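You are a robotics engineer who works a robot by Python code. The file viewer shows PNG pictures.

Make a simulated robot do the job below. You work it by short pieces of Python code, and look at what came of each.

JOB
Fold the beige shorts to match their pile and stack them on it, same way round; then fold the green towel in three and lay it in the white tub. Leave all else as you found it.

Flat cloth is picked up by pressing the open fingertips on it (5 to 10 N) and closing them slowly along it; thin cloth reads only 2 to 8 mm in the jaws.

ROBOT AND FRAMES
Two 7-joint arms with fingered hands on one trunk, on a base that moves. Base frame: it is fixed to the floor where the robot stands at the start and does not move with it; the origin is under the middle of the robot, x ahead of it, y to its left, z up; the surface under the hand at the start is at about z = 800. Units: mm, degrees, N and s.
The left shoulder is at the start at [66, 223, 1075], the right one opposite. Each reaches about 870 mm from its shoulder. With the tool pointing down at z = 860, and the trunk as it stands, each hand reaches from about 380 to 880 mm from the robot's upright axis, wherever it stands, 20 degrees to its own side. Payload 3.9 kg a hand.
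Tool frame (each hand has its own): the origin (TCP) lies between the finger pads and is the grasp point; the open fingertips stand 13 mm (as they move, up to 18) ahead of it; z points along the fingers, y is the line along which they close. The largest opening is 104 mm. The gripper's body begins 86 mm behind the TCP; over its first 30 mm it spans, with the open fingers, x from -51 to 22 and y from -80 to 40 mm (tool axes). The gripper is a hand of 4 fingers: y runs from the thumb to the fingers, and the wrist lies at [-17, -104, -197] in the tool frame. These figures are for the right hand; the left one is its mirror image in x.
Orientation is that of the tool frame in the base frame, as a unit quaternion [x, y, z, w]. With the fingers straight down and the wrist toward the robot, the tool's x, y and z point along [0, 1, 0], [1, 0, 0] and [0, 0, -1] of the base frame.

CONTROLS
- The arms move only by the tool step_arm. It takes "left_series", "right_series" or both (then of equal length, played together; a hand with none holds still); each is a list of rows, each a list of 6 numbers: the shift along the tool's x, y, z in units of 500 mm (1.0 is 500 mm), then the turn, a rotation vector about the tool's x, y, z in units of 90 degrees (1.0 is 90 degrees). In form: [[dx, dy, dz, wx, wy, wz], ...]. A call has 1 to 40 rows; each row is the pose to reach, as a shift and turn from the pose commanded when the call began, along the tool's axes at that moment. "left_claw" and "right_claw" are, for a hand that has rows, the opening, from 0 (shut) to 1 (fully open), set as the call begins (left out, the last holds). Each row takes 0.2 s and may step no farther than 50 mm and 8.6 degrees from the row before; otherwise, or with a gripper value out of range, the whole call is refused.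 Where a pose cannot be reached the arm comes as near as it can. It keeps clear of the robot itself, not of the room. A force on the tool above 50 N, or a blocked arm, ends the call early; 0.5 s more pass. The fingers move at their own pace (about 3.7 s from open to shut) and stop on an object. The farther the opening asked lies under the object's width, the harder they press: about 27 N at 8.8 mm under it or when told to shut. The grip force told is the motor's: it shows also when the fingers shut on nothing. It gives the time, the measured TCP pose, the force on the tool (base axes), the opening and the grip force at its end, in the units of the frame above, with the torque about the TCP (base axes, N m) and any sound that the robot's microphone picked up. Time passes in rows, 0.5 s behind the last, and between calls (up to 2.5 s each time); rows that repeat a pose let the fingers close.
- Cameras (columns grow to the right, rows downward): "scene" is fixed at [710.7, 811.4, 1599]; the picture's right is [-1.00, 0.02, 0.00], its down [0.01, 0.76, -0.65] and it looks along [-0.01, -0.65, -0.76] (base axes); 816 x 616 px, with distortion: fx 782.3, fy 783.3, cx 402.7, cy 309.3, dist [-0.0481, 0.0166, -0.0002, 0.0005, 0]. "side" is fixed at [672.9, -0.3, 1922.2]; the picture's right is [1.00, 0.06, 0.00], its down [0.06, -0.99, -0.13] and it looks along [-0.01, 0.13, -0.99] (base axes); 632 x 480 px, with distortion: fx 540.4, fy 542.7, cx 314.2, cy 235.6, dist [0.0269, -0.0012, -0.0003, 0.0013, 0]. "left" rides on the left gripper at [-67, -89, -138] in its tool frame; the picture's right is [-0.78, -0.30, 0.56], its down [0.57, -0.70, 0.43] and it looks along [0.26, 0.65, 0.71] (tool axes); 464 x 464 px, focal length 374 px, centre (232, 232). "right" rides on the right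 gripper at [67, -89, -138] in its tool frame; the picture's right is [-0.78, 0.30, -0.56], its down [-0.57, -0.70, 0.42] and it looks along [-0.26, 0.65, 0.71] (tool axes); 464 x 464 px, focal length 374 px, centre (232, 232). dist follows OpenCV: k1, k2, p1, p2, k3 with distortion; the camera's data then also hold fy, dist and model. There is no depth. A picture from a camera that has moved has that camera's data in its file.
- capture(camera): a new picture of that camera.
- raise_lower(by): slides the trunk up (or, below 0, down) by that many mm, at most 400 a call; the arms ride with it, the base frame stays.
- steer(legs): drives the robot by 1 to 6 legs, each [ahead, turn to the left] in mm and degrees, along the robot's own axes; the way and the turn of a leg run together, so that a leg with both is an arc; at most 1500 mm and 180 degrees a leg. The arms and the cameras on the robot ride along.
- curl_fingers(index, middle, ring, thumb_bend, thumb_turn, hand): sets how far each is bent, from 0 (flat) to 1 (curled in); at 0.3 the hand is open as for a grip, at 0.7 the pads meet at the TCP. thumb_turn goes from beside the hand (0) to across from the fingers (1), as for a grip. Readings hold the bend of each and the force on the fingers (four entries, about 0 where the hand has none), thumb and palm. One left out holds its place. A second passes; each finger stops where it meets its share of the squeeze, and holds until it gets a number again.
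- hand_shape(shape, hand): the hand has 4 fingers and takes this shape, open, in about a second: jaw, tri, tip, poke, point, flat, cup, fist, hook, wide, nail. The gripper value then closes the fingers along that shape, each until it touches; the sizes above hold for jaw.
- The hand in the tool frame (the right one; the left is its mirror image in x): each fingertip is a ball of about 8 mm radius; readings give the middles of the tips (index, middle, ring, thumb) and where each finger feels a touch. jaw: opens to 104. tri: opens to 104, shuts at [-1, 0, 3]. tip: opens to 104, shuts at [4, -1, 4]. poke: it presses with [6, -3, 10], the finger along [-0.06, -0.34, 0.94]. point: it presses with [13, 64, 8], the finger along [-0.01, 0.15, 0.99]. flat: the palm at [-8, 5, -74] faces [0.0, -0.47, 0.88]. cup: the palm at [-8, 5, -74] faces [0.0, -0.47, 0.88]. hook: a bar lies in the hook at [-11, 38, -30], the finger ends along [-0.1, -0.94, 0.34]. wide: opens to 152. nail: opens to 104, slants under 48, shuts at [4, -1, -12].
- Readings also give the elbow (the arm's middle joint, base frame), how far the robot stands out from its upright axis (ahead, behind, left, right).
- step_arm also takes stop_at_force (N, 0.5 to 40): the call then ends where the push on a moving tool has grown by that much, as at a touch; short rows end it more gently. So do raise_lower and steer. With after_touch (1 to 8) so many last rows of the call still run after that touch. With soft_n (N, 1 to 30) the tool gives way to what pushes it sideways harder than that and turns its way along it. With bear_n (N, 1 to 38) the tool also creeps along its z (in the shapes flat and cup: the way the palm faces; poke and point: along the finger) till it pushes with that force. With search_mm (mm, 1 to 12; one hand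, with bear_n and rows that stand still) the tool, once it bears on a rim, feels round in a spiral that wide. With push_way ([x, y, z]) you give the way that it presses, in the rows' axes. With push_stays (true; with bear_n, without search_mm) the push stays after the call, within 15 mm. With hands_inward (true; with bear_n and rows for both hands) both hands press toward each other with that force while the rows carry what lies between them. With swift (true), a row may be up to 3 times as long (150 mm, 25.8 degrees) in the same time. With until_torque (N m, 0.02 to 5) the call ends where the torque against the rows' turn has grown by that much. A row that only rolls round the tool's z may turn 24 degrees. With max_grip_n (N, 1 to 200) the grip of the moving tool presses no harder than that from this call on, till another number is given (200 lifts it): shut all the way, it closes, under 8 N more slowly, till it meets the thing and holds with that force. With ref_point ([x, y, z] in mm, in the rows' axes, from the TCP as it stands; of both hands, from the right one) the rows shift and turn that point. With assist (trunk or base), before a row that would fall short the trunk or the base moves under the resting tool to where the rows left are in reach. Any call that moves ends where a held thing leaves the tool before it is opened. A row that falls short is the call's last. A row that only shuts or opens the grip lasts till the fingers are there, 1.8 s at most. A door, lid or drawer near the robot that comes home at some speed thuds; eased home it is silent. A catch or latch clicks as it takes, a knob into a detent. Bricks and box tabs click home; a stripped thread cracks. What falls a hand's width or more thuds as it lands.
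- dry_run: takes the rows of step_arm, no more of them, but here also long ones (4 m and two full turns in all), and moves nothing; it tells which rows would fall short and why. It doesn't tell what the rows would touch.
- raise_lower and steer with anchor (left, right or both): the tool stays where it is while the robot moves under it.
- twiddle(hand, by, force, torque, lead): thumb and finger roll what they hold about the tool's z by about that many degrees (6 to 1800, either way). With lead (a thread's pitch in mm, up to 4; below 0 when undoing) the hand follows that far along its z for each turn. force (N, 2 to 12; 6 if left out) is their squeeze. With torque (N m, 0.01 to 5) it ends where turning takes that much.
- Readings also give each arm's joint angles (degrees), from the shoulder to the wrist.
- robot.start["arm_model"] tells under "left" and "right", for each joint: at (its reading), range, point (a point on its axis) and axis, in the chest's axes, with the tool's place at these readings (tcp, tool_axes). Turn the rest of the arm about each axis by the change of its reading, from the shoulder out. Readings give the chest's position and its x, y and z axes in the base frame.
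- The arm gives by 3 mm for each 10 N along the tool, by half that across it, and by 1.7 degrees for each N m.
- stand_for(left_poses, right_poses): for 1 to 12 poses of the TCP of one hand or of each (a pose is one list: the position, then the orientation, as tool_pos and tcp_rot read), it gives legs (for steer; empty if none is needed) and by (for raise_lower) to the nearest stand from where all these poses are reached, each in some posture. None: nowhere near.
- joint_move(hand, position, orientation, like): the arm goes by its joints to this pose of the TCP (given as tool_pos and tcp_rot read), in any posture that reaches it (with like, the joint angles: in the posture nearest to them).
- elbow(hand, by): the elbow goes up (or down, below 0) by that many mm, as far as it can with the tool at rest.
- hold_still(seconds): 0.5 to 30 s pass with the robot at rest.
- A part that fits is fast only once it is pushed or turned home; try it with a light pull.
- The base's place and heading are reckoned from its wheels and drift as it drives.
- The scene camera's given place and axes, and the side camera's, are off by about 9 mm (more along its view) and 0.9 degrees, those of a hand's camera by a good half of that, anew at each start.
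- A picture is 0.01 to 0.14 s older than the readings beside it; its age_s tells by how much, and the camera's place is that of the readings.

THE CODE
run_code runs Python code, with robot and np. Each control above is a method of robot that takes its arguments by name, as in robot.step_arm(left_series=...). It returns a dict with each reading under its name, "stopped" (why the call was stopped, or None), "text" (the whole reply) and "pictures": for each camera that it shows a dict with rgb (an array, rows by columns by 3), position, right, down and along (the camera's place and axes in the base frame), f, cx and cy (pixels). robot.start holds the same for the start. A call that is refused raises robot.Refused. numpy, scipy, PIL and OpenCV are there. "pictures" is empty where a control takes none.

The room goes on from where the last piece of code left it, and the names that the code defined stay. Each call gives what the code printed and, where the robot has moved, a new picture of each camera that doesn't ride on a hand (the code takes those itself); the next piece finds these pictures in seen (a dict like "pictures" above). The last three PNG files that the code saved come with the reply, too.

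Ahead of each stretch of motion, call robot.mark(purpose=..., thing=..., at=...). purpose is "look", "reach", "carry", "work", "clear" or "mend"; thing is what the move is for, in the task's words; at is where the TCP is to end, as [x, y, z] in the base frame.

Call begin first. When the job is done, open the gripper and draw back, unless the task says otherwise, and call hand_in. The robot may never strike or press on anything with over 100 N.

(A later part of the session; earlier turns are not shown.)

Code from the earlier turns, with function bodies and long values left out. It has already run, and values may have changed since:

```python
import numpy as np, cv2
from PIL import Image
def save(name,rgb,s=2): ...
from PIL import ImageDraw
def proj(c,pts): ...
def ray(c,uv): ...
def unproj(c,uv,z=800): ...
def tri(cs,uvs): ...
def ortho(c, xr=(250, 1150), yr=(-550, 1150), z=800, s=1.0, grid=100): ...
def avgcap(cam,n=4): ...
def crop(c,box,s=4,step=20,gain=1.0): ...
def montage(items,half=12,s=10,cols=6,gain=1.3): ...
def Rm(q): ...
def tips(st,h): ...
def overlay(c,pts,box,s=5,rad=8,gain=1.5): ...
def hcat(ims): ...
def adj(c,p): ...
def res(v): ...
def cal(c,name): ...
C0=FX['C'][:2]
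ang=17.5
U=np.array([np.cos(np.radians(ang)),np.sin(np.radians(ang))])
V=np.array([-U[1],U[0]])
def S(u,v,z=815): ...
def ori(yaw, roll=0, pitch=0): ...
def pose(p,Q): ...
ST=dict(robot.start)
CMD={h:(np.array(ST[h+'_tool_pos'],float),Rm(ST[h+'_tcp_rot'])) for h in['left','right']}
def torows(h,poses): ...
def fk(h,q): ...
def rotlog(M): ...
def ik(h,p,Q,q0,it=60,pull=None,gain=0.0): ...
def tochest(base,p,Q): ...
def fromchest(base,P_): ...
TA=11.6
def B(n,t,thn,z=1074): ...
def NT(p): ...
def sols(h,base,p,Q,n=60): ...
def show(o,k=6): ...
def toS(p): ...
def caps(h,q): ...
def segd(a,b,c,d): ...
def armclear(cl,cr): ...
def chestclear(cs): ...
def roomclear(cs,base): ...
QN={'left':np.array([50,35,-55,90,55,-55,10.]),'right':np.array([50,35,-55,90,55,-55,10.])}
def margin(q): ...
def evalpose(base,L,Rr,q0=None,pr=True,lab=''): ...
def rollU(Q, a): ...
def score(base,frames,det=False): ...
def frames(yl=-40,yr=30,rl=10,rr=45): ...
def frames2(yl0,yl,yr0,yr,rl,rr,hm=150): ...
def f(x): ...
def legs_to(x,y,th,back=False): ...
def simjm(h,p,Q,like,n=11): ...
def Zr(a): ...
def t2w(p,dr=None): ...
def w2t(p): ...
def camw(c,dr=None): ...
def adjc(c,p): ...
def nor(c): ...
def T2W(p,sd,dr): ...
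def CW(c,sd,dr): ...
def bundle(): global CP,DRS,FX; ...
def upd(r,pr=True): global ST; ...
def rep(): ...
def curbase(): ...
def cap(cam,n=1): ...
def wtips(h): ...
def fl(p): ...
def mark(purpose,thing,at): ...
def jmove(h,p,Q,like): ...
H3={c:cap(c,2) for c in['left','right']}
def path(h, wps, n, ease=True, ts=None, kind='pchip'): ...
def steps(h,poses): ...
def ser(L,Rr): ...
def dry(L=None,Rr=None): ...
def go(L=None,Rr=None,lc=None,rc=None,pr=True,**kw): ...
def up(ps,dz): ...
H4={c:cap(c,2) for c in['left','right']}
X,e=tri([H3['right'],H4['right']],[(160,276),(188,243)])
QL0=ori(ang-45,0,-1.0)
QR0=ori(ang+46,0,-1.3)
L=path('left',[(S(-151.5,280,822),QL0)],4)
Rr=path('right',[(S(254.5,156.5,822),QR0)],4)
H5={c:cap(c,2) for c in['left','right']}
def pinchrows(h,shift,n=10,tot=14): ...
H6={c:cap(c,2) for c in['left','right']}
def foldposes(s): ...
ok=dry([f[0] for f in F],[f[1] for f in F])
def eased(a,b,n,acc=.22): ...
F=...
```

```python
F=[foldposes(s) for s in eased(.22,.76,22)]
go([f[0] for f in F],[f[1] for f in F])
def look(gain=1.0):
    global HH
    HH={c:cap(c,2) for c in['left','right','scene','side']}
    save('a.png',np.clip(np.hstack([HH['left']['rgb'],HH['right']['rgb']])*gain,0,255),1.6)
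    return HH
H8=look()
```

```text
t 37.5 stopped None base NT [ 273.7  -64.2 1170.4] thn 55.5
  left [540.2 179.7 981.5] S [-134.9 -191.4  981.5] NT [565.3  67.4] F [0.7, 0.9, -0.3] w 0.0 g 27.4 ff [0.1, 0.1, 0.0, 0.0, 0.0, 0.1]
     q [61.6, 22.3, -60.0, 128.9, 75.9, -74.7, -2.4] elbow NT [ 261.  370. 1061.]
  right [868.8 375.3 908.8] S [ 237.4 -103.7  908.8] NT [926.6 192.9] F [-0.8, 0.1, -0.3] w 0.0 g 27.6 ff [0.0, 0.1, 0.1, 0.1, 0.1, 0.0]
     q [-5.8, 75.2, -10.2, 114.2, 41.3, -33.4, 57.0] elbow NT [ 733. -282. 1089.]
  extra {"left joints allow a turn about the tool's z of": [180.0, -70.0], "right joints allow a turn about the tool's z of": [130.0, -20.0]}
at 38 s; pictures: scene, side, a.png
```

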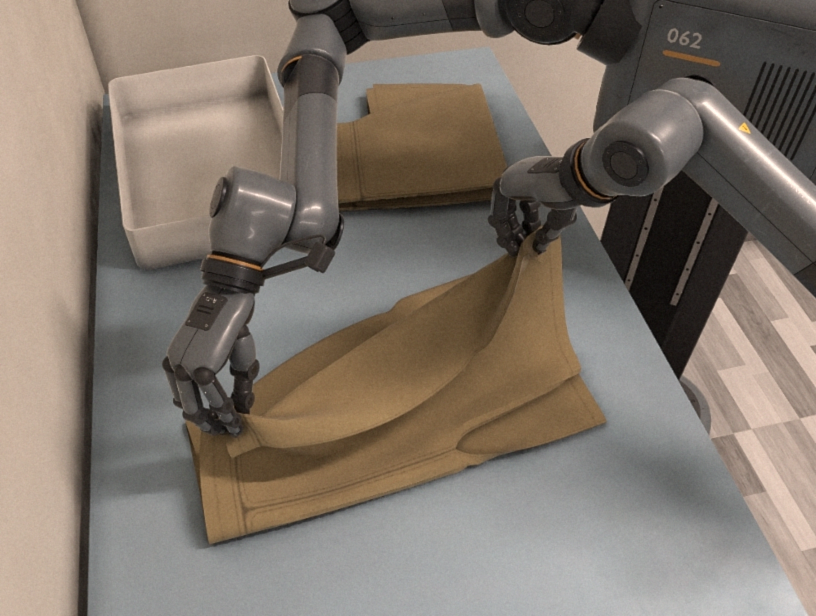

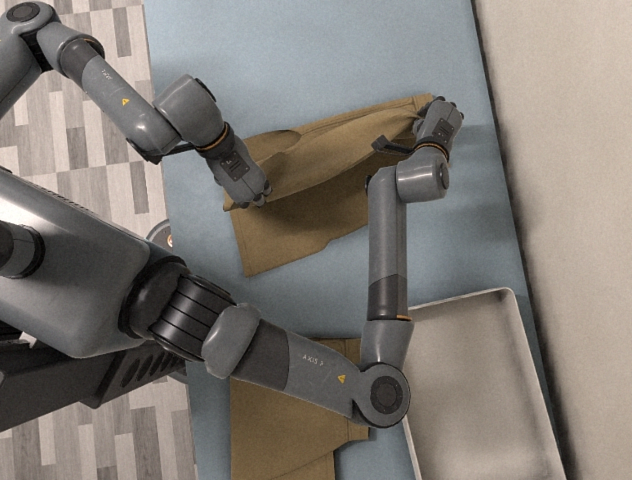

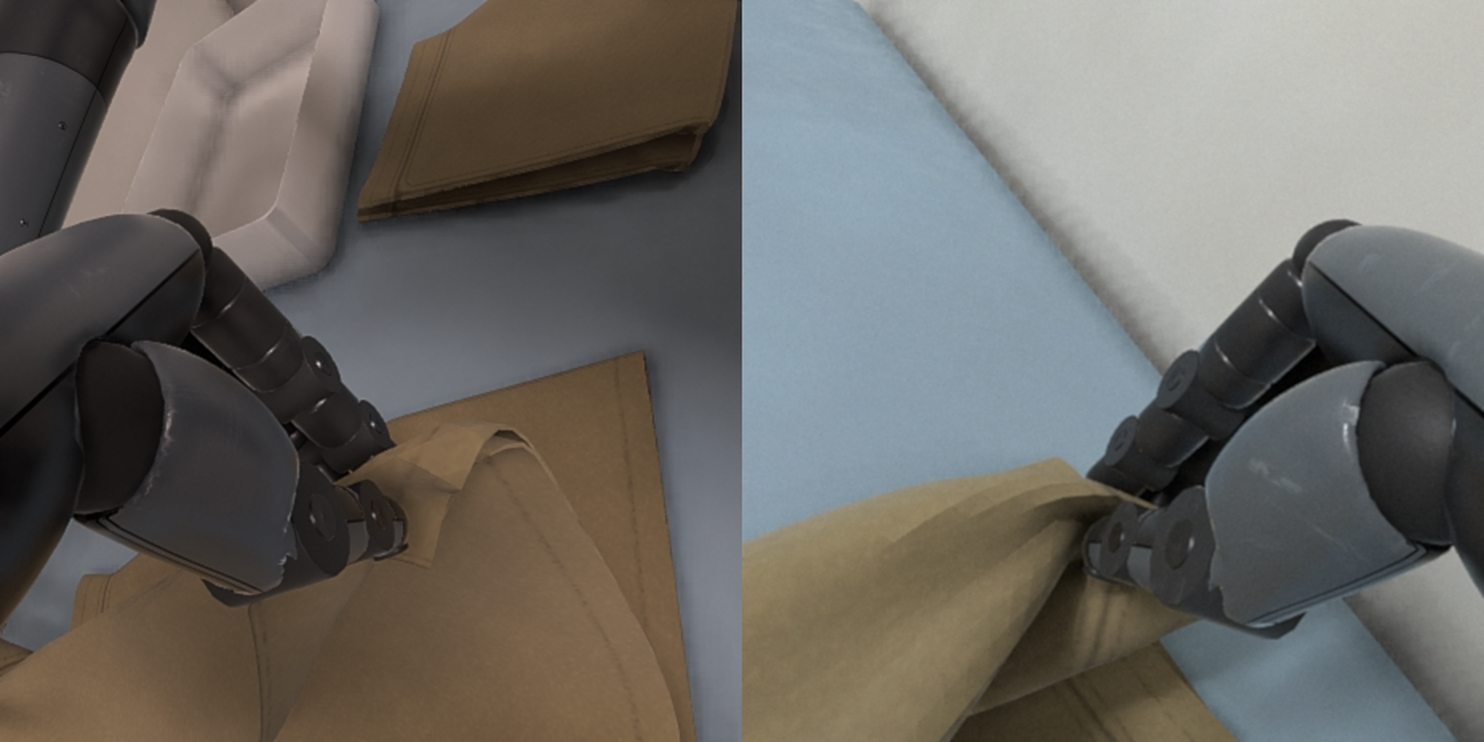

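```python
crop(H8['scene'],(160,200,640,560),3,gain=1.3).save('a.png')
def orthoS(c,ur=(-260,360),vr=(-380,120),z=806,s=2.0,grid=50,outline=True,gain=1.25):
    W=int((vr[1]-vr[0])*s);H=int((ur[1]-ur[0])*s)
    Vv,Uu=np.meshgrid(vr[1]-np.arange(W)/s,ur[1]-np.arange(H)/s)
    XY=C0+Uu[...,None]*U+Vv[...,None]*V
    uv=proj(c,np.concatenate([XY,np.full(Uu.shape+(1,),z)],-1)); uv=np.nan_to_num(uv,nan=-1e4).astype(np.float32)
    im=Image.fromarray(cv2.remap(np.clip(np.asarray(c['rgb'],float)*gain,0,255).astype(np.uint8),uv[...,0],uv[...,1],cv2.INTER_CUBIC)); d=ImageDraw.Draw(im,'RGBA')
    for x in range(int(np.ceil(ur[0]/grid)*grid),int(ur[1])+1,grid):
        v=(ur[1]-x)*s; d.line([(0,v),(W,v)],fill=(255,255,0,50)); d.text((2,v-11),str(x),fill=(255,0,0,255))
    for y in range(int(np.ceil(vr[0]/grid)*grid),int(vr[1])+1,grid):
        u=(vr[1]-y)*s; d.line([(u,0),(u,H)],fill=(255,255,0,50)); d.text((u+2,2),str(y),fill=(255,0,0,255))
    return im
hcat([orthoS(H8['scene'],s=1.5),orthoS(H8['side'],s=1.5)]).save('b.png')
```

```text
at 38 s; pictures: a.png, b.png
```

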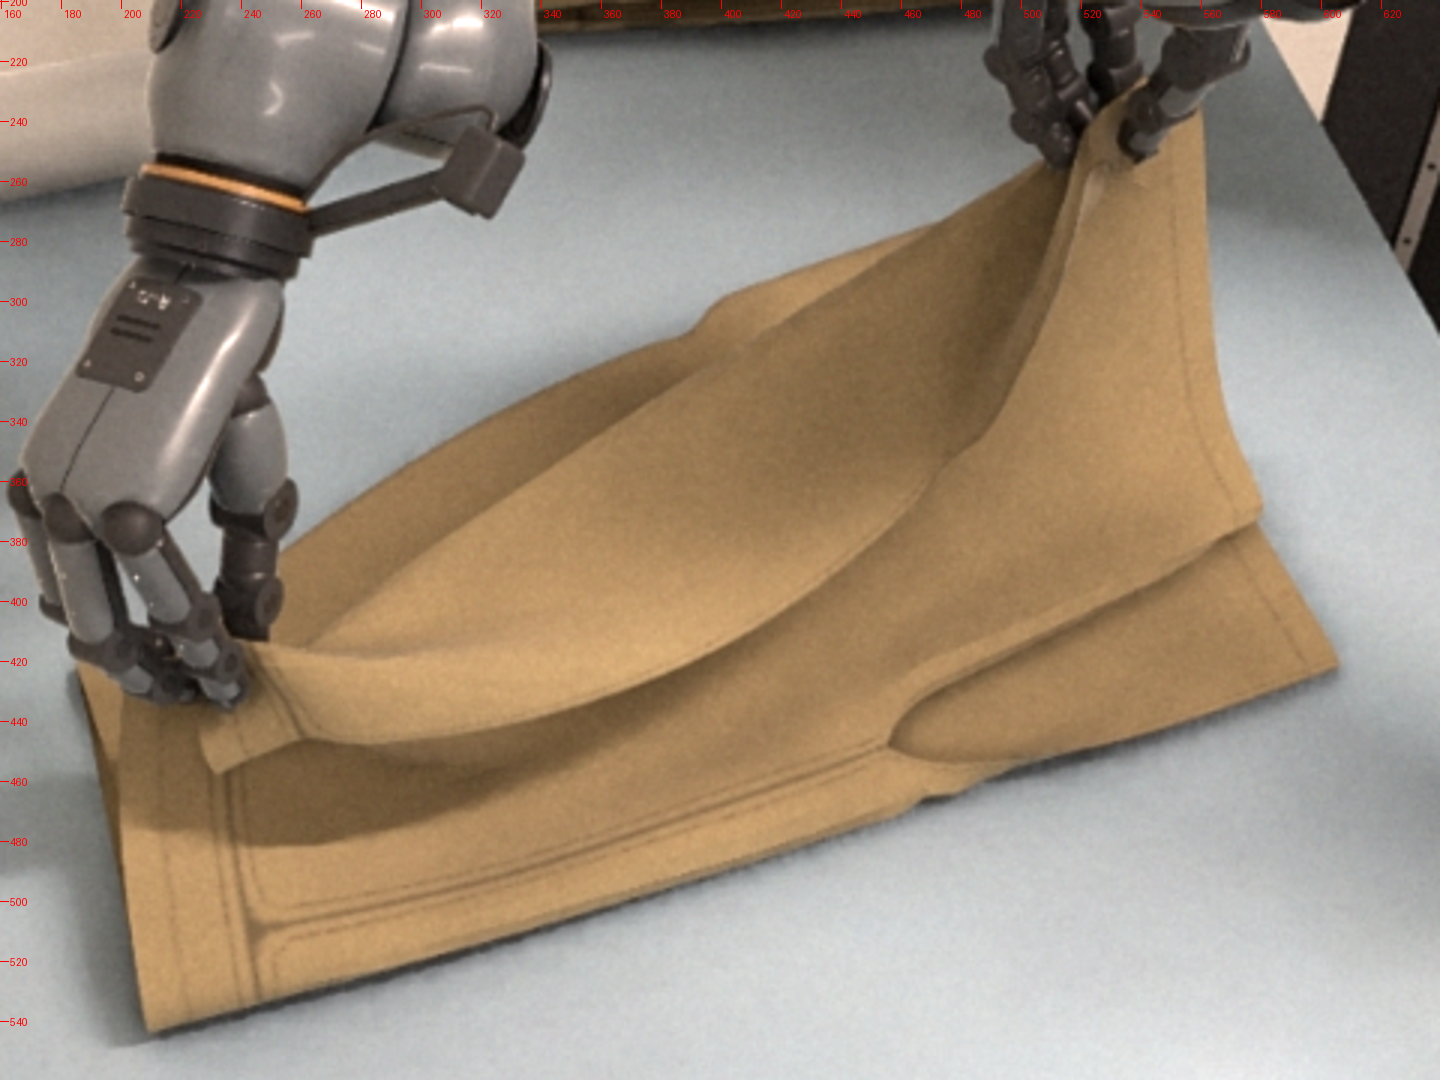

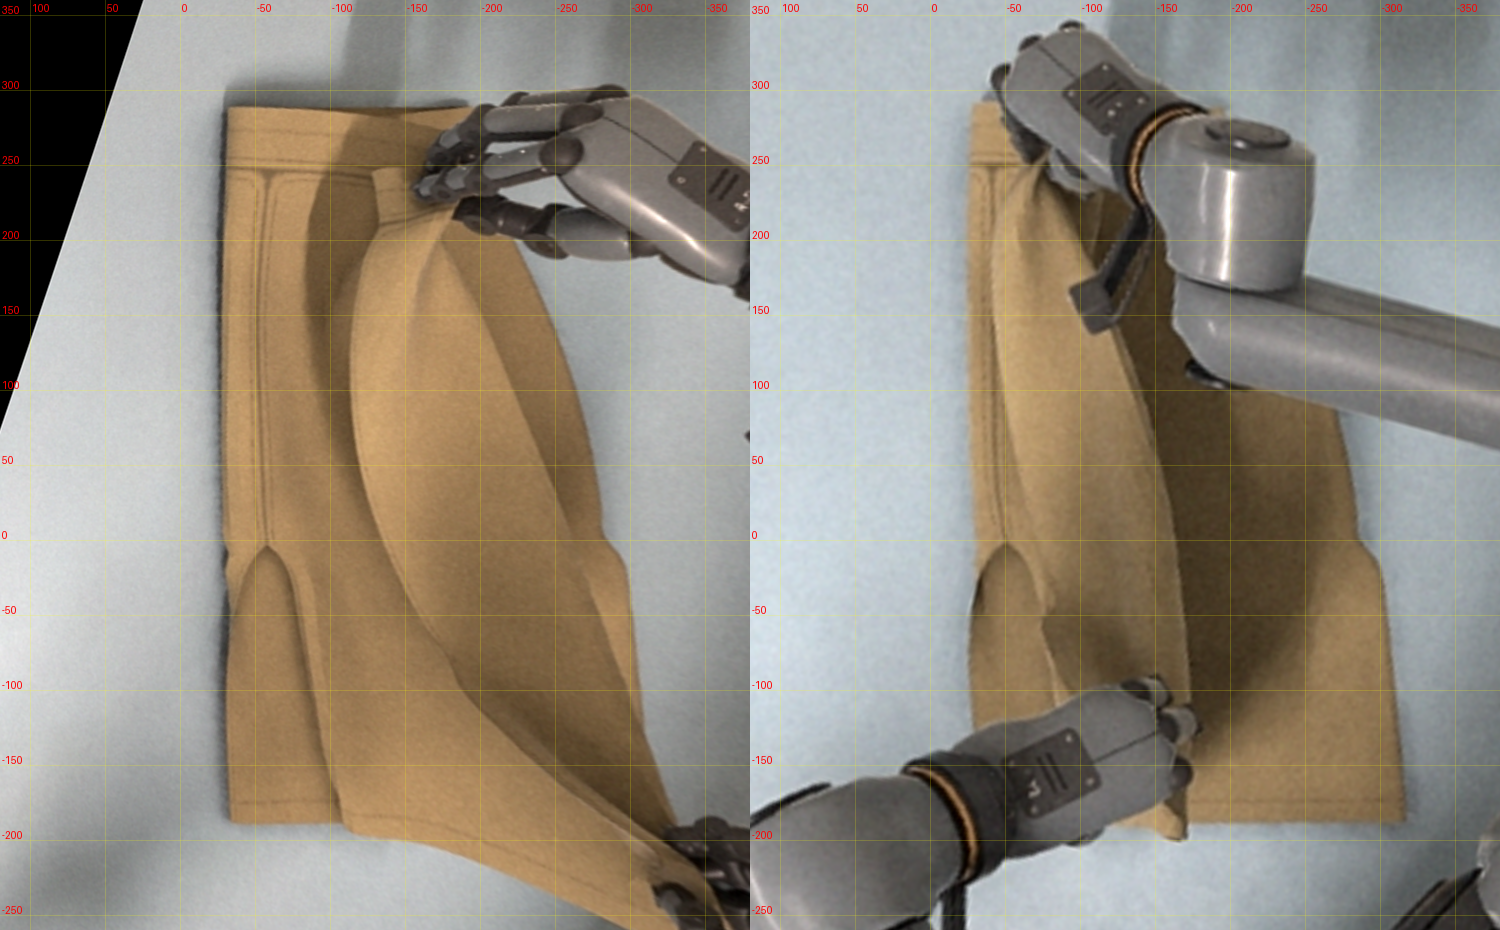

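```python
mark('mend','beige shorts',S(238,75,918))
L=path('left',[(S(-134,-90,1015),ori(ang-62)),(S(-134,20,1032),ori(ang-58)),(S(-134,140,1012),ori(ang-54))],18,kind='cubic')
Rr=path('right',[(S(238,-45,922),rollU(ori(ang+42),16)),(S(238,12,928),rollU(ori(ang+44),10)),(S(238,76,918),rollU(ori(ang+46),5))],18,kind='cubic')
if dry(L,Rr):
    go(L,Rr); H9=look()
    hcat([orthoS(H9['scene'],s=1.4,vr=(-350,200)),orthoS(H9['side'],s=1.4,vr=(-350,200))]).save('b.png')
```

```text
every row is in reach
t 42.1 stopped None base NT [ 273.7  -64.  1170.4] thn 55.5
  left [ 441.9  496.7 1011.5] S [-133.2  140.6 1011.5] NT [532.8 397.7] F [1.1, 0.3, -0.6] w 0.0 g 27.0 ff [0.0, 0.0, 0.0, 0.0, 0.0, 0.1]
     q [56.4, 44.3, -34.6, 102.5, 100.3, -88.7, -41.6] elbow NT [ 152.  409. 1093.]
  right [816.2 548.1 918.2] S [239.2  77.  918.2] NT [909.8 372.8] F [-0.2, 0.1, -0.5] w 0.0 g 26.7 ff [0.0, 0.0, 0.0, 0.0, 0.1, 0.0]
     q [43.9, 52.6, -40.3, 87.7, 42.1, -60.6, 44.4] elbow NT [ 769.  -75. 1066.]
  extra {"left joints allow a turn about the tool's z of": [140.0, -230.0], "right joints allow a turn about the tool's z of": [100.0, -80.0]}
at 42 s; pictures: scene, side, a.png, b.png
```

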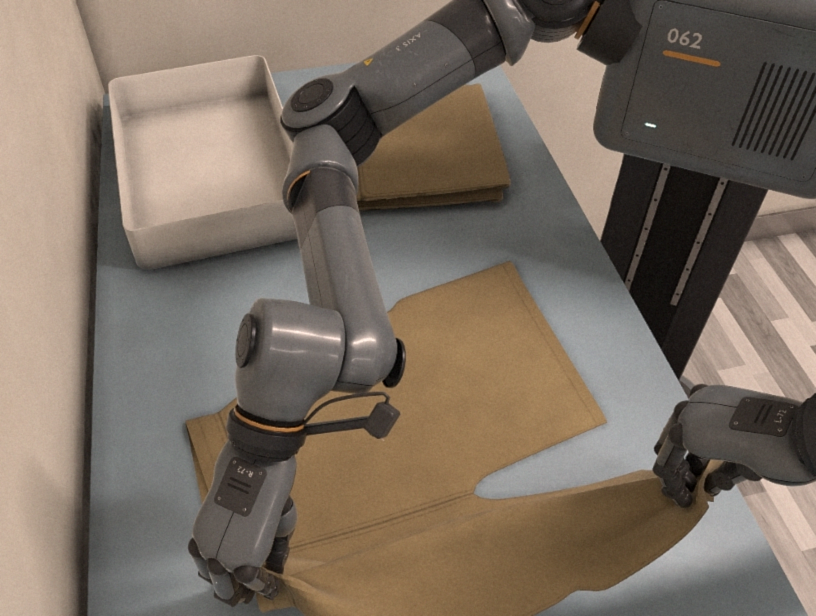

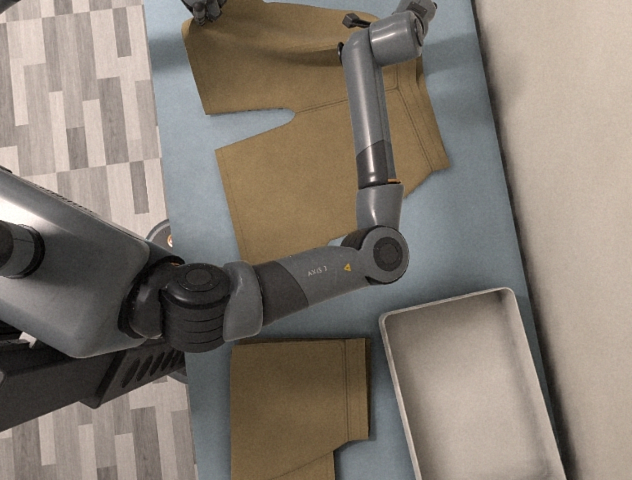

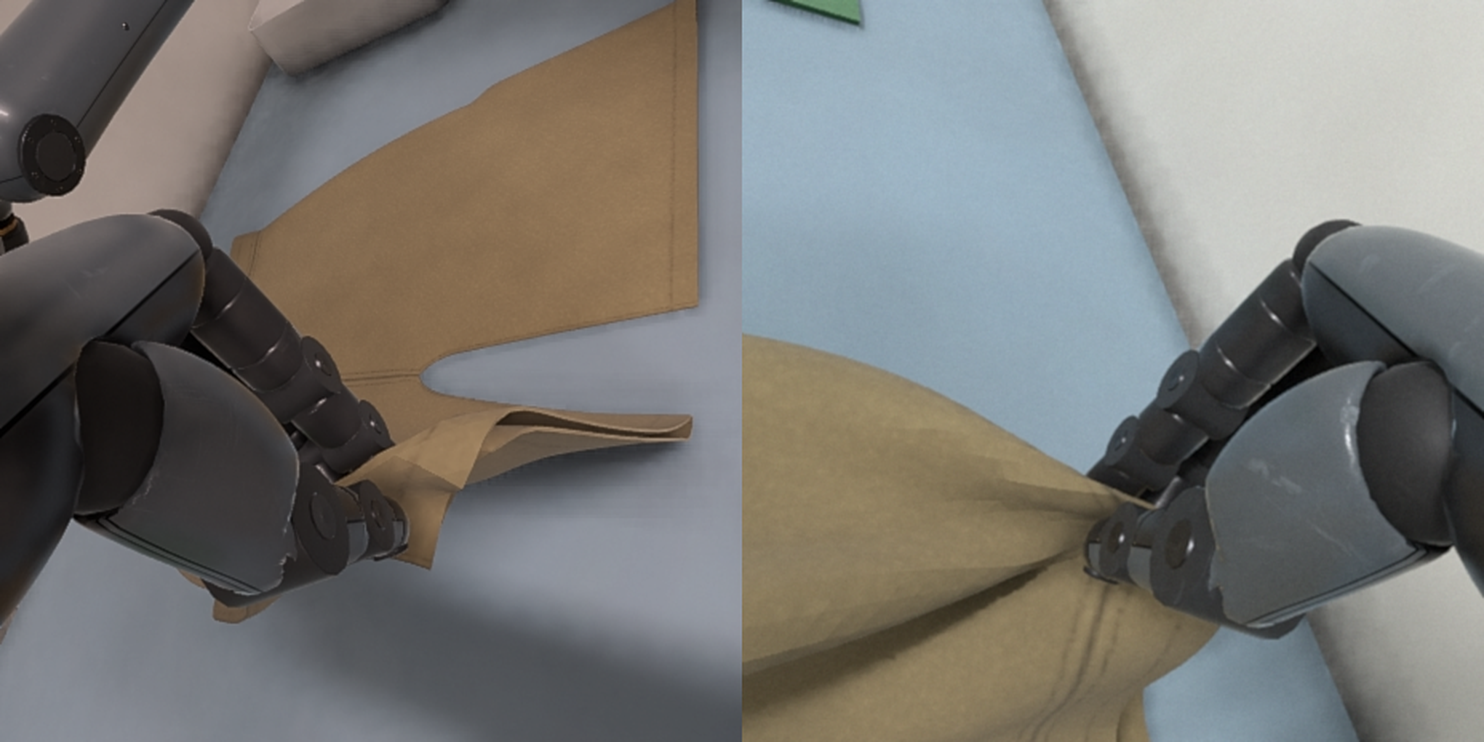

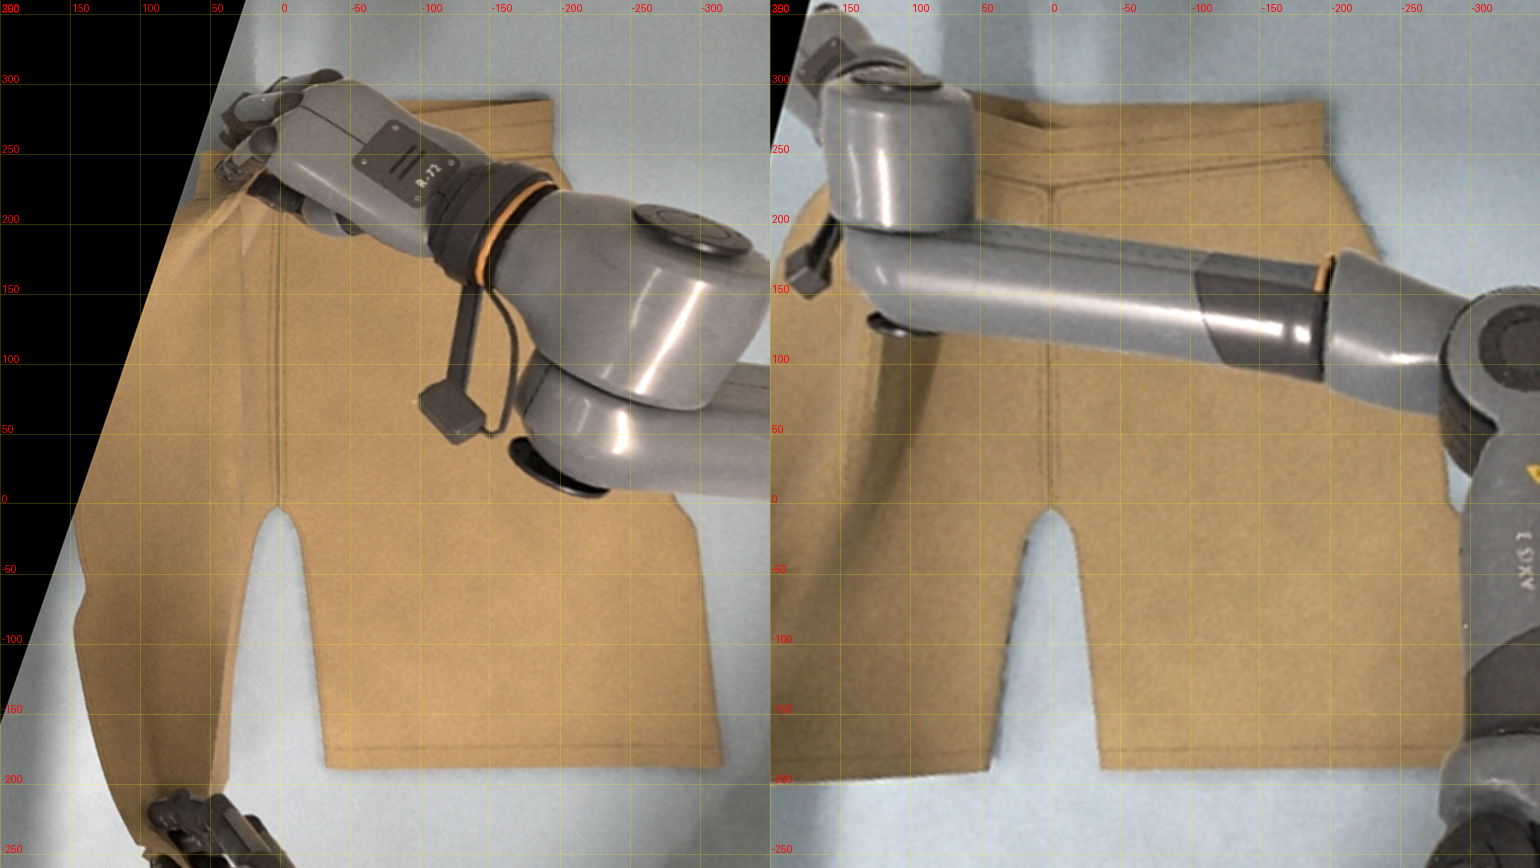

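```python
def handlow(h,p,Q):
    sx=1 if h=='right' else -1
    pts=[((-35,8,0),9),((-30,40,-45),12),((0,-15,3),9),((0,-50,-50),14),((5,-75,-95),24),((-35,20,-80),16),((-17,-104,-197),52),((-16,-75,-158),42),((67,-89,-138),24)]
    return min((p+Q@np.array([sx*a[0],a[1],a[2]]))[2]-r for a,r in pts)-806
def trace(L,Rr,every=3,base=None):
    b=base or curbase(); q={h:np.array(ST[h+'_joint angles']) for h in['left','right']}
    n=len(L or Rr)
    for i in range(n):
        cs={}; s=''
        for h,T in(('left',L),('right',Rr)):
            if T is not None:
                q[h],e,a,pts=ik(h,*tochest(b,*T[i]),q[h],it=14,pull=QN[h],gain=.02)
                cs[h]=caps(h,q[h])
                s+=' | %s e%.0f m%.0f %s ch%.0f tb%.0f wl%.0f low%.0f ez%.0f'%(h[0],e,margin(q[h]),q[h].round().astype(int),chestclear(cs[h]),*roomclear(cs[h],b),handlow(h,*T[i]),pts[3][2]+b[3])
            else: cs[h]=caps(h,q[h])
        if i%every==0 or i==n-1: print(i,s,'aa%.0f'%armclear(cs['left'],cs['right']))
def laypath(rl,rr,rl2,rr2,yl=-50,yr=35,n=26):
    L=path('left',[(S(-132,20,1025),rollU(ori(ang+yl),rl*.4)),(S(-132,-90,1010),rollU(ori(ang+yl),rl*.8)),(S(-132,-165,955),rollU(ori(ang+yl),rl)),(S(-132,-228,850),rollU(ori(ang+yl),rl2))],n,ts=[.27,.52,.74,1],kind='cubic')
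    Rr=path('right',[(S(238,12,915),rollU(ori(ang+43),rr*.45)),(S(238,-45,905),rollU(ori(ang+40),rr*.8)),(S(238,-82,885),rollU(ori(ang+yr),rr)),(S(238,-112,850),rollU(ori(ang+yr),rr2))],n,ts=[.27,.52,.74,1],kind='cubic')
    return L,Rr
for a in[(70,70,60,60),(60,70,45,60)]:
    L,Rr=laypath(*a); print(a,steps('left',L),steps('right',Rr)); trace(L,Rr); dry(L,Rr)
```

```text
(70, 70, 60, 60) (np.float64(22.870854345581037), np.float64(5.522682445759276)) (np.float64(11.935619992033441), np.float64(4.867890213885632))
0  | l e0 m26 [ 56  44 -35 103 100 -89 -41] ch127 tb310 wl565 low194 ez1092 | r e0 m55 [ 43  53 -40  88  42 -60  44] ch141 tb210 wl185 low99 ez1065 aa192
3  | l e0 m28 [ 57  45 -37 112  93 -87 -34] ch128 tb320 wl561 low200 ez1096 | r e0 m51 [ 36  55 -35  93  40 -54  47] ch146 tb201 wl182 low98 ez1053 aa191
6  | l e0 m19 [ 63  43 -47 125  79 -88 -18] ch124 tb326 wl553 low210 ez1114 | r e0 m43 [ 20  57 -25 101  35 -41  52] ch154 tb178 wl177 low93 ez1028 aa188
9  | l e0 m12 [ 74  34 -61 132  65 -96  -1] ch101 tb321 wl542 low214 ez1142 | r e0 m40 [  5  52 -13 104  33 -26  51] ch151 tb140 wl173 low85 ez990 aa181
12  | l e0 m8 [  86   18  -75  129   57 -107   12] ch19 tb291 wl531 low205 ez1170 | r e0 m40 [ -5  47  -7 104  41 -10  43] ch143 tb104 wl170 low74 ez969 aa88
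15  | l e0 m2 [  91    3  -83  121   55 -113   19] ch-39 tb242 wl523 low174 ez1171 | r e0 m42 [ -9  50  -9 102  53   6  40] ch148 tb63 wl169 low54 ez980 aa20
18  | l e0 m2 [  91   -9  -91  112   53 -113   24] ch-24 tb186 wl493 low123 ez1150 | r e0 m44 [-11  54 -13 100  57  15  42] ch154 tb35 wl169 low26 ez993 aa-1
21  | l e0 m8 [  87  -14  -96  106   49 -107   27] ch-30 tb142 wl476 low73 ez1121 | r e0 m43 [-13  55 -12 101  58  12  40] ch157 tb36 wl168 low23 ez1001 aa14
24  | l e0 m7 [  83  -16  -99  103   47 -104   27] ch-34 tb118 wl469 low45 ez1104 | r e0 m43 [-14  56 -12 101  59  10  38] ch158 tb35 wl167 low15 ez1004 aa26
25  | l e0 m7 [  83  -16  -99  103   46 -103   27] ch-33 tb117 wl468 low43 ez1101 | r e0 m43 [-14  56 -12 101  60  10  37] ch158 tb35 wl167 low14 ez1005 aa27
left hand would fall short: row 16, 17, 18, 19, 20, 21, 22, 23, 24, 25, 26 (row 16: the arm would meet the robot's body; short by 21.0 mm and 3.0 degrees; the last pose is in reach with the trunk moved by -450.0 mm; with assist the robot looks for a place from which the rows are in reach)
(60, 70, 45, 60) (np.float64(22.870854345581037), np.float64(4.73372781065084)) (np.float64(11.935619992033441), np.float64(4.867890213885632))
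0  | l e0 m26 [ 56  44 -35 103 100 -89 -41] ch127 tb310 wl565 low194 ez1092 | r e0 m55 [ 43  53 -40  88  42 -60  44] ch141 tb210 wl185 low99 ez1065 aa192
3  | l e0 m28 [ 57  45 -37 111  94 -87 -34] ch128 tb320 wl561 low199 ez1095 | r e0 m51 [ 36  55 -35  93  40 -54  47] ch146 tb201 wl182 low98 ez1053 aa191
6  | l e0 m20 [ 62  43 -45 124  81 -87 -18] ch125 tb324 wl554 low209 ez1109 | r e0 m43 [ 20  57 -25 101  35 -41  52] ch154 tb178 wl177 low93 ez1028 aa189
9  | l e0 m13 [ 72  36 -58 131  68 -93  -2] ch111 tb318 wl543 low213 ez1134 | r e0 m40 [  5  52 -13 104  33 -26  51] ch151 tb140 wl173 low85 ez990 aa183
12  | l e0 m13 [  83   22  -71  130   60 -102   11] ch36 tb303 wl533 low204 ez1161 | r e0 m40 [ -5  47  -7 104  41 -10  43] ch143 tb104 wl170 low74 ez969 aa110
15  | l e0 m8 [  88    8  -80  124   56 -107   19] ch-21 tb259 wl525 low176 ez1164 | r e0 m42 [ -9  50  -9 102  53   6  40] ch148 tb63 wl169 low54 ez980 aa41
18  | l e0 m9 [  88   -2  -87  117   52 -106   24] ch-43 tb208 wl520 low128 ez1145 | r e0 m44 [-11  54 -13 100  57  15  42] ch154 tb35 wl169 low26 ez993 aa14
21  | l e0 m17 [ 82  -5 -92 114  47 -98  27] ch-38 tb165 wl514 low72 ez1112 | r e0 m43 [-13  55 -12 101  58  12  40] ch157 tb36 wl168 low23 ez1001 aa32
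24  | l e0 m17 [ 78  -6 -95 111  44 -94  27] ch-35 tb143 wl512 low43 ez1093 | r e0 m43 [-14  56 -12 101  59  10  38] ch158 tb35 wl167 low15 ez1004 aa45
25  | l e0 m17 [ 78  -6 -95 111  43 -94  27] ch-34 tb141 wl512 low41 ez1090 | r e0 m43 [-14  56 -12 101  60  10  37] ch158 tb35 wl167 low14 ez1005 aa46
left hand would fall short: row 17, 18, 19, 20, 21, 22, 23, 24, 25, 26 (row 17: the arm would meet the robot's body; short by 20.0 mm and 3.0 degrees; the last pose is in reach with the trunk moved by 100.0 mm; with assist the robot looks for a place from which the rows are in reach)
at 42 s; pictures: scene, side
```

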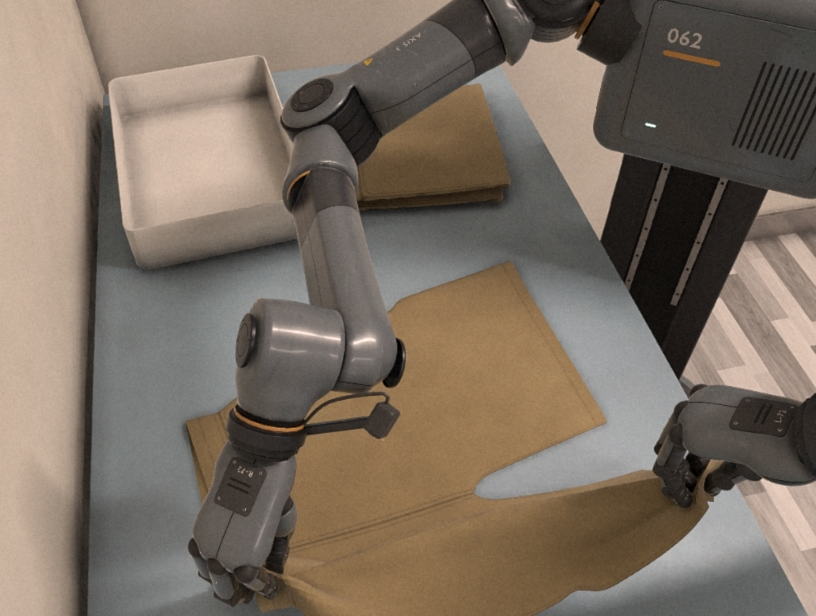

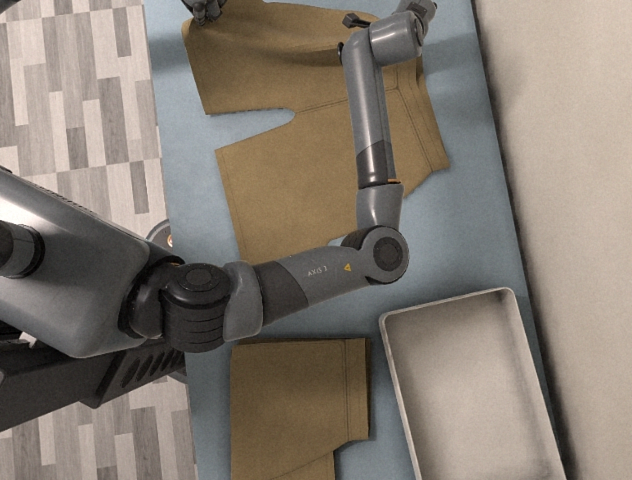

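```python
b0=curbase()
def pathscore(base,L,Rr,idx,det=False):
    return score(base,[(L[i],Rr[i]) for i in idx],det)
L,Rr=laypath(70,70,65,60)
out=[]
for th in(55.5,45,35,25,15):
  for back in(0,60,120):
    for z in(1170,1250,1330,1400):
        xy=np.array(b0[:2])-back*np.array([np.cos(np.radians(b0[2])),np.sin(np.radians(b0[2]))])
        b=(xy[0],xy[1],th+TA,z); sc=pathscore(b,L,Rr,[9,12,15,18,21,25],True)
        sc[:,7]+=30
        out.append((sc.min(),th,back,z,np.unravel_index(sc.argmin(),sc.shape)))
out.sort(key=lambda o:-o[0])
for o in out[:12]: print(o)
print([o for o in out if o[1]==55.5 and o[2]==0])
```

```text
(np.float64(29.163020120400333), 55.5, 120, 1170, (np.int64(3), np.int64(0)))
(np.float64(23.081707027307644), 55.5, 120, 1250, (np.int64(5), np.int64(2)))
(np.float64(16.25680944736004), 55.5, 60, 1250, (np.int64(5), np.int64(2)))
(np.float64(13.370118325783723), 45, 120, 1170, (np.int64(3), np.int64(0)))
(np.float64(11.844478519125786), 45, 60, 1250, (np.int64(3), np.int64(0)))
(np.float64(2.3856598800705373), 35, 0, 1330, (np.int64(2), np.int64(0)))
(np.float64(2.005136954285053), 35, 60, 1250, (np.int64(2), np.int64(0)))
(np.float64(1.9474527182635453), 35, 60, 1170, (np.int64(4), np.int64(0)))
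(np.float64(1.4414044900887732), 35, 120, 1170, (np.int64(3), np.int64(0)))
(np.float64(0.6325114960858009), 45, 60, 1330, (np.int64(3), np.int64(5)))
(np.float64(-2.1115678974263563e-09), 35, 0, 1250, (np.int64(0), np.int64(0)))
(np.float64(-0.08767189973704603), 45, 60, 1170, (np.int64(4), np.int64(2)))
[(np.float64(-23.934844863073806), 55.5, 0, 1330, (np.int64(5), np.int64(2))), (np.float64(-39.86187246052555), 55.5, 0, 1250, (np.int64(2), np.int64(2))), (np.float64(-40.05627705744032), 55.5, 0, 1170, (np.int64(4), np.int64(2))), (np.float64(-45.420229327456035), 55.5, 0, 1400, (np.int64(5), np.int64(2)))]
at 42 s; pictures: none, as the robot has not moved
```

```python
L=path('left',[(S(-132,25,1024),rollU(ori(ang-52),28)),(S(-132,-85,1000),rollU(ori(ang-52),55))],17,ts=[.52,1],kind='cubic')
Rr=path('right',[(S(238,14,914),rollU(ori(ang+43),38)),(S(238,-45,903),rollU(ori(ang+38),72))],17,ts=[.52,1],kind='cubic')
print(steps('left',L),steps('right',Rr)); trace(L,Rr,4)
if dry(L,Rr):
    mark('work','beige shorts',S(238,-110,840))
    go(L,Rr); H10=look()
    crop(H10['scene'],(160,200,700,616),2.5,gain=1.3).save('b.png')
```

```text
(np.float64(17.896574590204523), np.float64(4.242081447963765)) (np.float64(9.468547303943653), np.float64(5.397646530451672))
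0  | l e0 m26 [ 56  44 -35 103 100 -89 -41] ch127 tb310 wl565 low194 ez1093 | r e0 m55 [ 43  53 -40  88  42 -60  45] ch141 tb210 wl185 low99 ez1065 aa192
4  | l e0 m27 [ 59  45 -40 117  88 -87 -29] ch127 tb326 wl557 low205 ez1103 | r e0 m47 [ 28  57 -30  97  37 -46  51] ch150 tb188 wl179 low95 ez1039 aa194
8  | l e0 m15 [ 68  40 -53 129  73 -91 -11] ch119 tb324 wl546 low212 ez1127 | r e0 m42 [  9  51 -15 102  32 -27  51] ch147 tb138 wl174 low86 ez988 aa194
12  | l e0 m13 [  80   27  -69  131   60 -101    4] ch62 tb303 wl535 low202 ez1154 | r e0 m43 [ -3  45  -9 101  44  -3  42] ch138 tb86 wl171 low73 ez960 aa139
16  | l e0 m8 [  86   17  -77  128   57 -107   11] ch17 tb279 wl529 low193 ez1165 | r e0 m46 [ -4  49 -14  98  54  16  41] ch146 tb41 wl171 low32 ez974 aa83
every row is in reach
t 46.7 stopped None base NT [ 274.3  -64.3 1170. ] thn 55.5
  left [ 512.9  282.1 1001.1] S [-130.1  -85.5 1001.1] NT [559.2 173.2] F [-0.4, 1.0, 0.1] w 0.0 g 27.0 ff [0.0, 0.0, 0.0, 0.1, 0.0, 0.0]
     q [95.4, 19.8, -80.1, 128.1, 63.7, -98.8, 14.9] elbow NT [ 331.  356. 1217.]
  right [851.7 431.3 903.4] S [237.9 -45.1 903.4] NT [921.1 251.2] F [-0.6, 0.5, -0.9] w 0.0 g 27.0 ff [0.0, 0.1, 0.0, 0.0, 0.0, 0.0]
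     q [-4.9, 42.2, -10.4, 94.8, 30.6, 14.0, 58.9] elbow NT [ 657. -237.  951.]
  extra {"left joints allow a turn about the tool's z of": [90.0, -30.0], "right joints allow a turn about the tool's z of": [180.0, -360.0]}
at 47 s; pictures: scene, side, a.png, b.png
```

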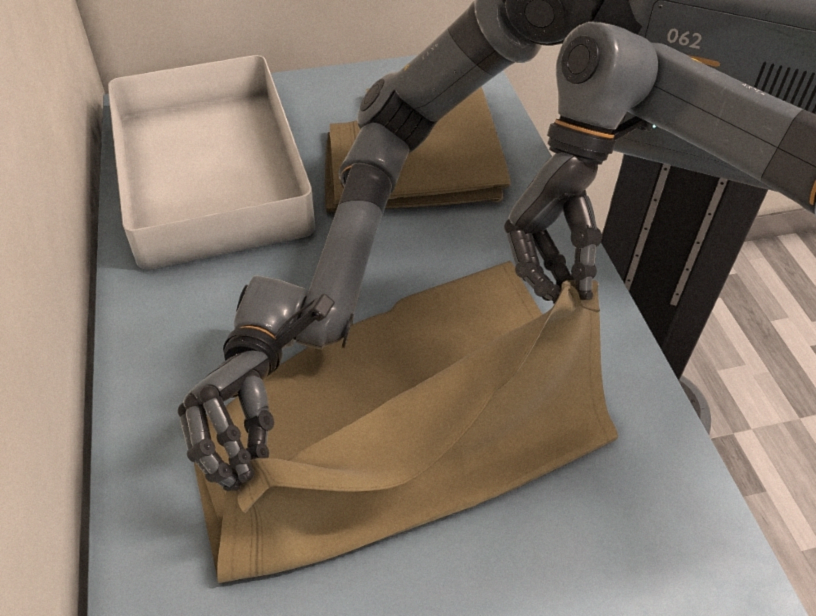

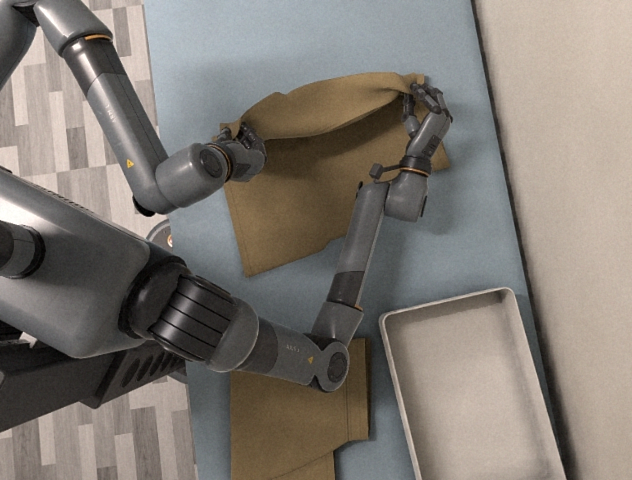

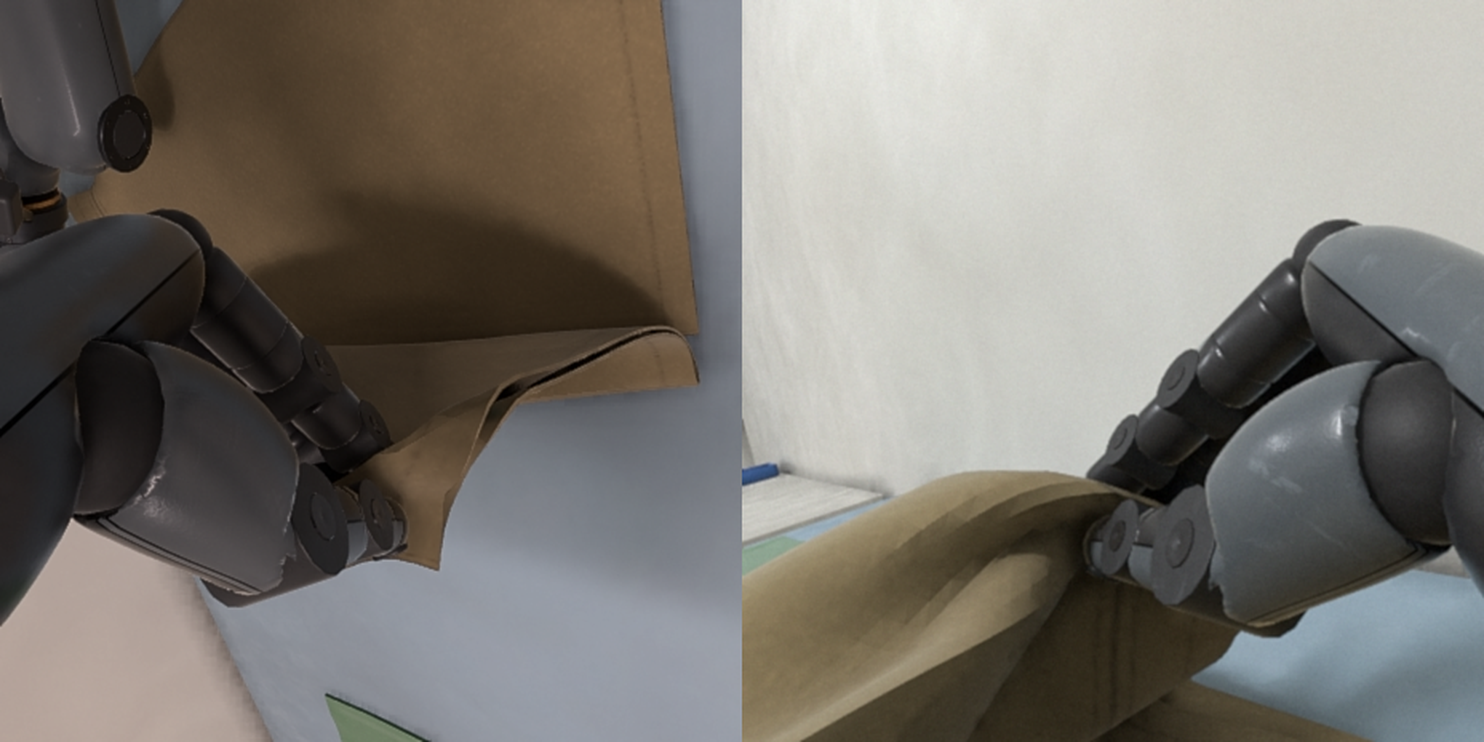

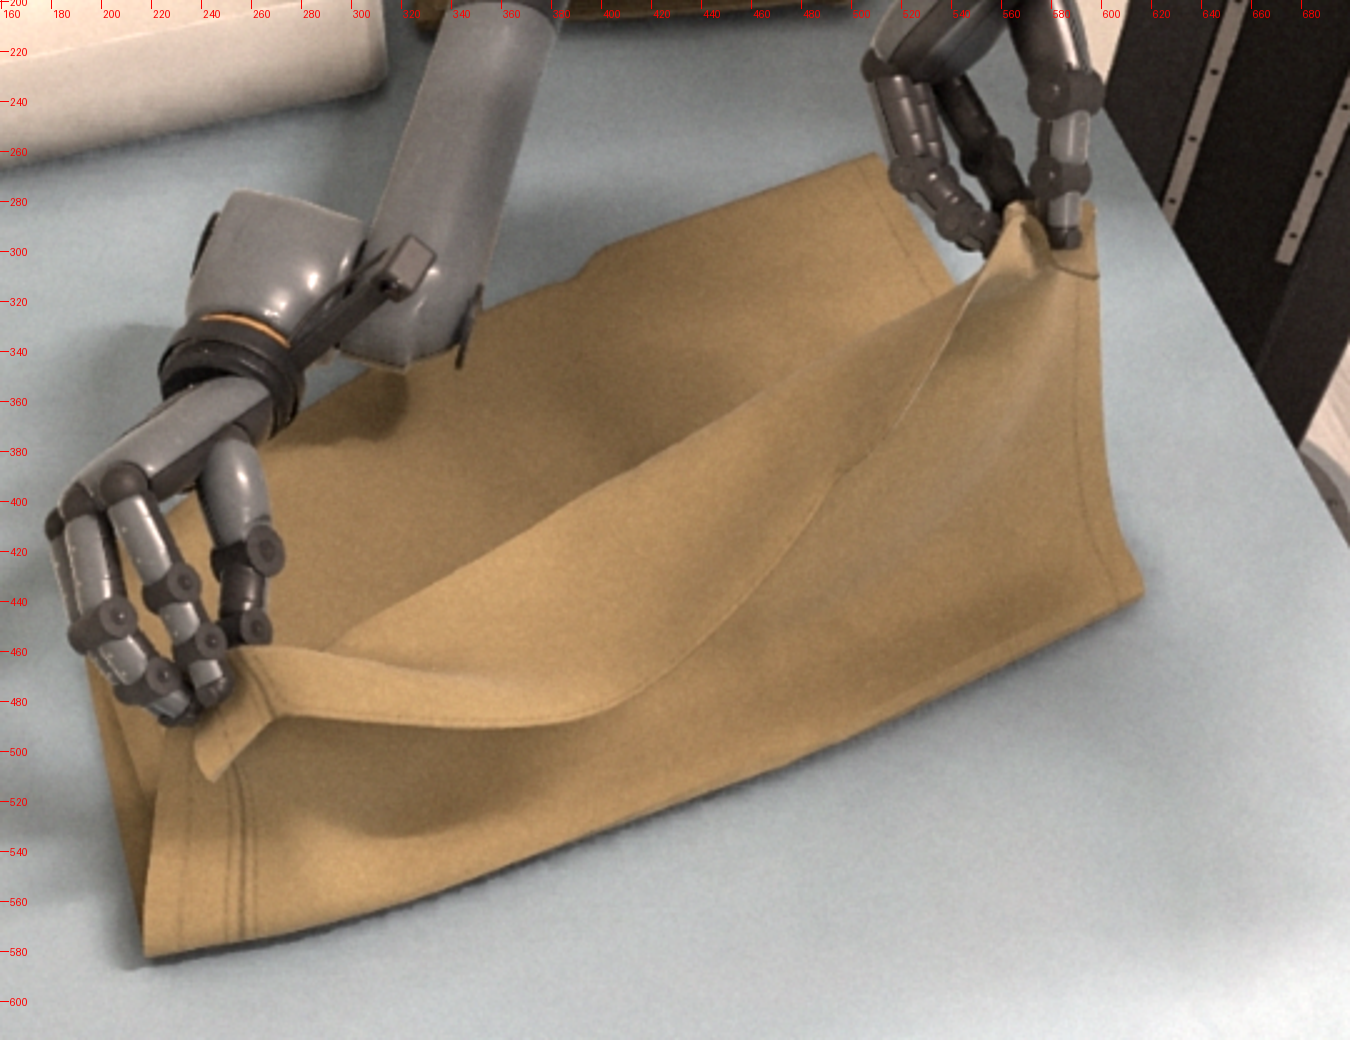

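```python
L=path('left',[(S(-132,-160,942),rollU(ori(ang-60),38)),(S(-132,-218,848),rollU(ori(ang-68),12))],17,ts=[.48,1],kind='cubic')
Rr=path('right',[(S(238,-78,880),rollU(ori(ang+38),58)),(S(238,-100,840),rollU(ori(ang+38),40))],17,ts=[.48,1],kind='cubic')
print(steps('left',L),steps('right',Rr)); trace(L,Rr,4)
if dry(L,Rr):
    go(L,Rr); H11=look()
    hcat([orthoS(H11['scene'],s=1.5),orthoS(H11['side'],s=1.5)]).save('b.png')
```

```text
(np.float64(16.32112568133227), np.float64(3.942260001219856)) (np.float64(6.764226988378999), np.float64(2.610511660285457))
0  | l e0 m16 [ 94  20 -80 128  63 -99  15] ch20 tb280 wl526 low193 ez1212 | r e0 m48 [ -5  43 -11  96  33  14  56] ch134 tb36 wl171 low35 ez953 aa86
4  | l e0 m17 [ 89  16 -78 127  63 -96  13] ch14 tb271 wl522 low166 ez1178 | r e0 m44 [ -8  48 -10 100  42   8  49] ch144 tb55 wl169 low48 ez971 aa77
8  | l e0 m20 [ 81  13 -79 124  61 -88  10] ch17 tb241 wl517 low123 ez1133 | r e0 m40 [-11  50  -7 104  47  -1  41] ch149 tb71 wl168 low42 ez982 aa79
12  | l e0 m22 [ 70  15 -81 122  59 -75   2] ch36 tb190 wl513 low66 ez1079 | r e0 m39 [-11  48  -4 105  47 -14  35] ch146 tb74 wl167 low22 ez975 aa111
16  | l e0 m25 [ 63  15 -82 119  59 -68  -4] ch48 tb156 wl510 low33 ez1048 | r e0 m38 [-11  45  -1 106  46 -22  31] ch140 tb73 wl167 low10 ez964 aa113
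every row is in reach
t 50.7 stopped None base NT [ 274.2  -64.3 1170. ] thn 55.5
  left [550.5 156.  846.7] S [-132.1 -217.   846.7] NT [570.7  42.2] F [0.1, 0.8, 0.0] w 0.0 g 26.9 ff [0.0, 0.0, 0.0, 0.0, 0.0, 0.0]
     q [69.7, 16.5, -86.0, 119.7, 62.0, -62.2, -1.1] elbow NT [ 300.  356. 1079.]
  right [868.2 379.4 840.8] S [238.1 -99.5 840.8] NT [926.8 197.1] F [-0.6, 0.2, -0.5] w 0.0 g 27.2 ff [0.1, 0.0, 0.0, 0.1, 0.0, 0.1]
     q [-10.6, 57.3, -12.1, 102.7, 27.0, -9.9, 60.4] elbow NT [ 686. -282. 1007.]
  extra {"left joints allow a turn about the tool's z of": [90.0, -30.0], "right joints allow a turn about the tool's z of": [130.0, -330.0]}
at 51 s; pictures: scene, side, a.png, b.png
```

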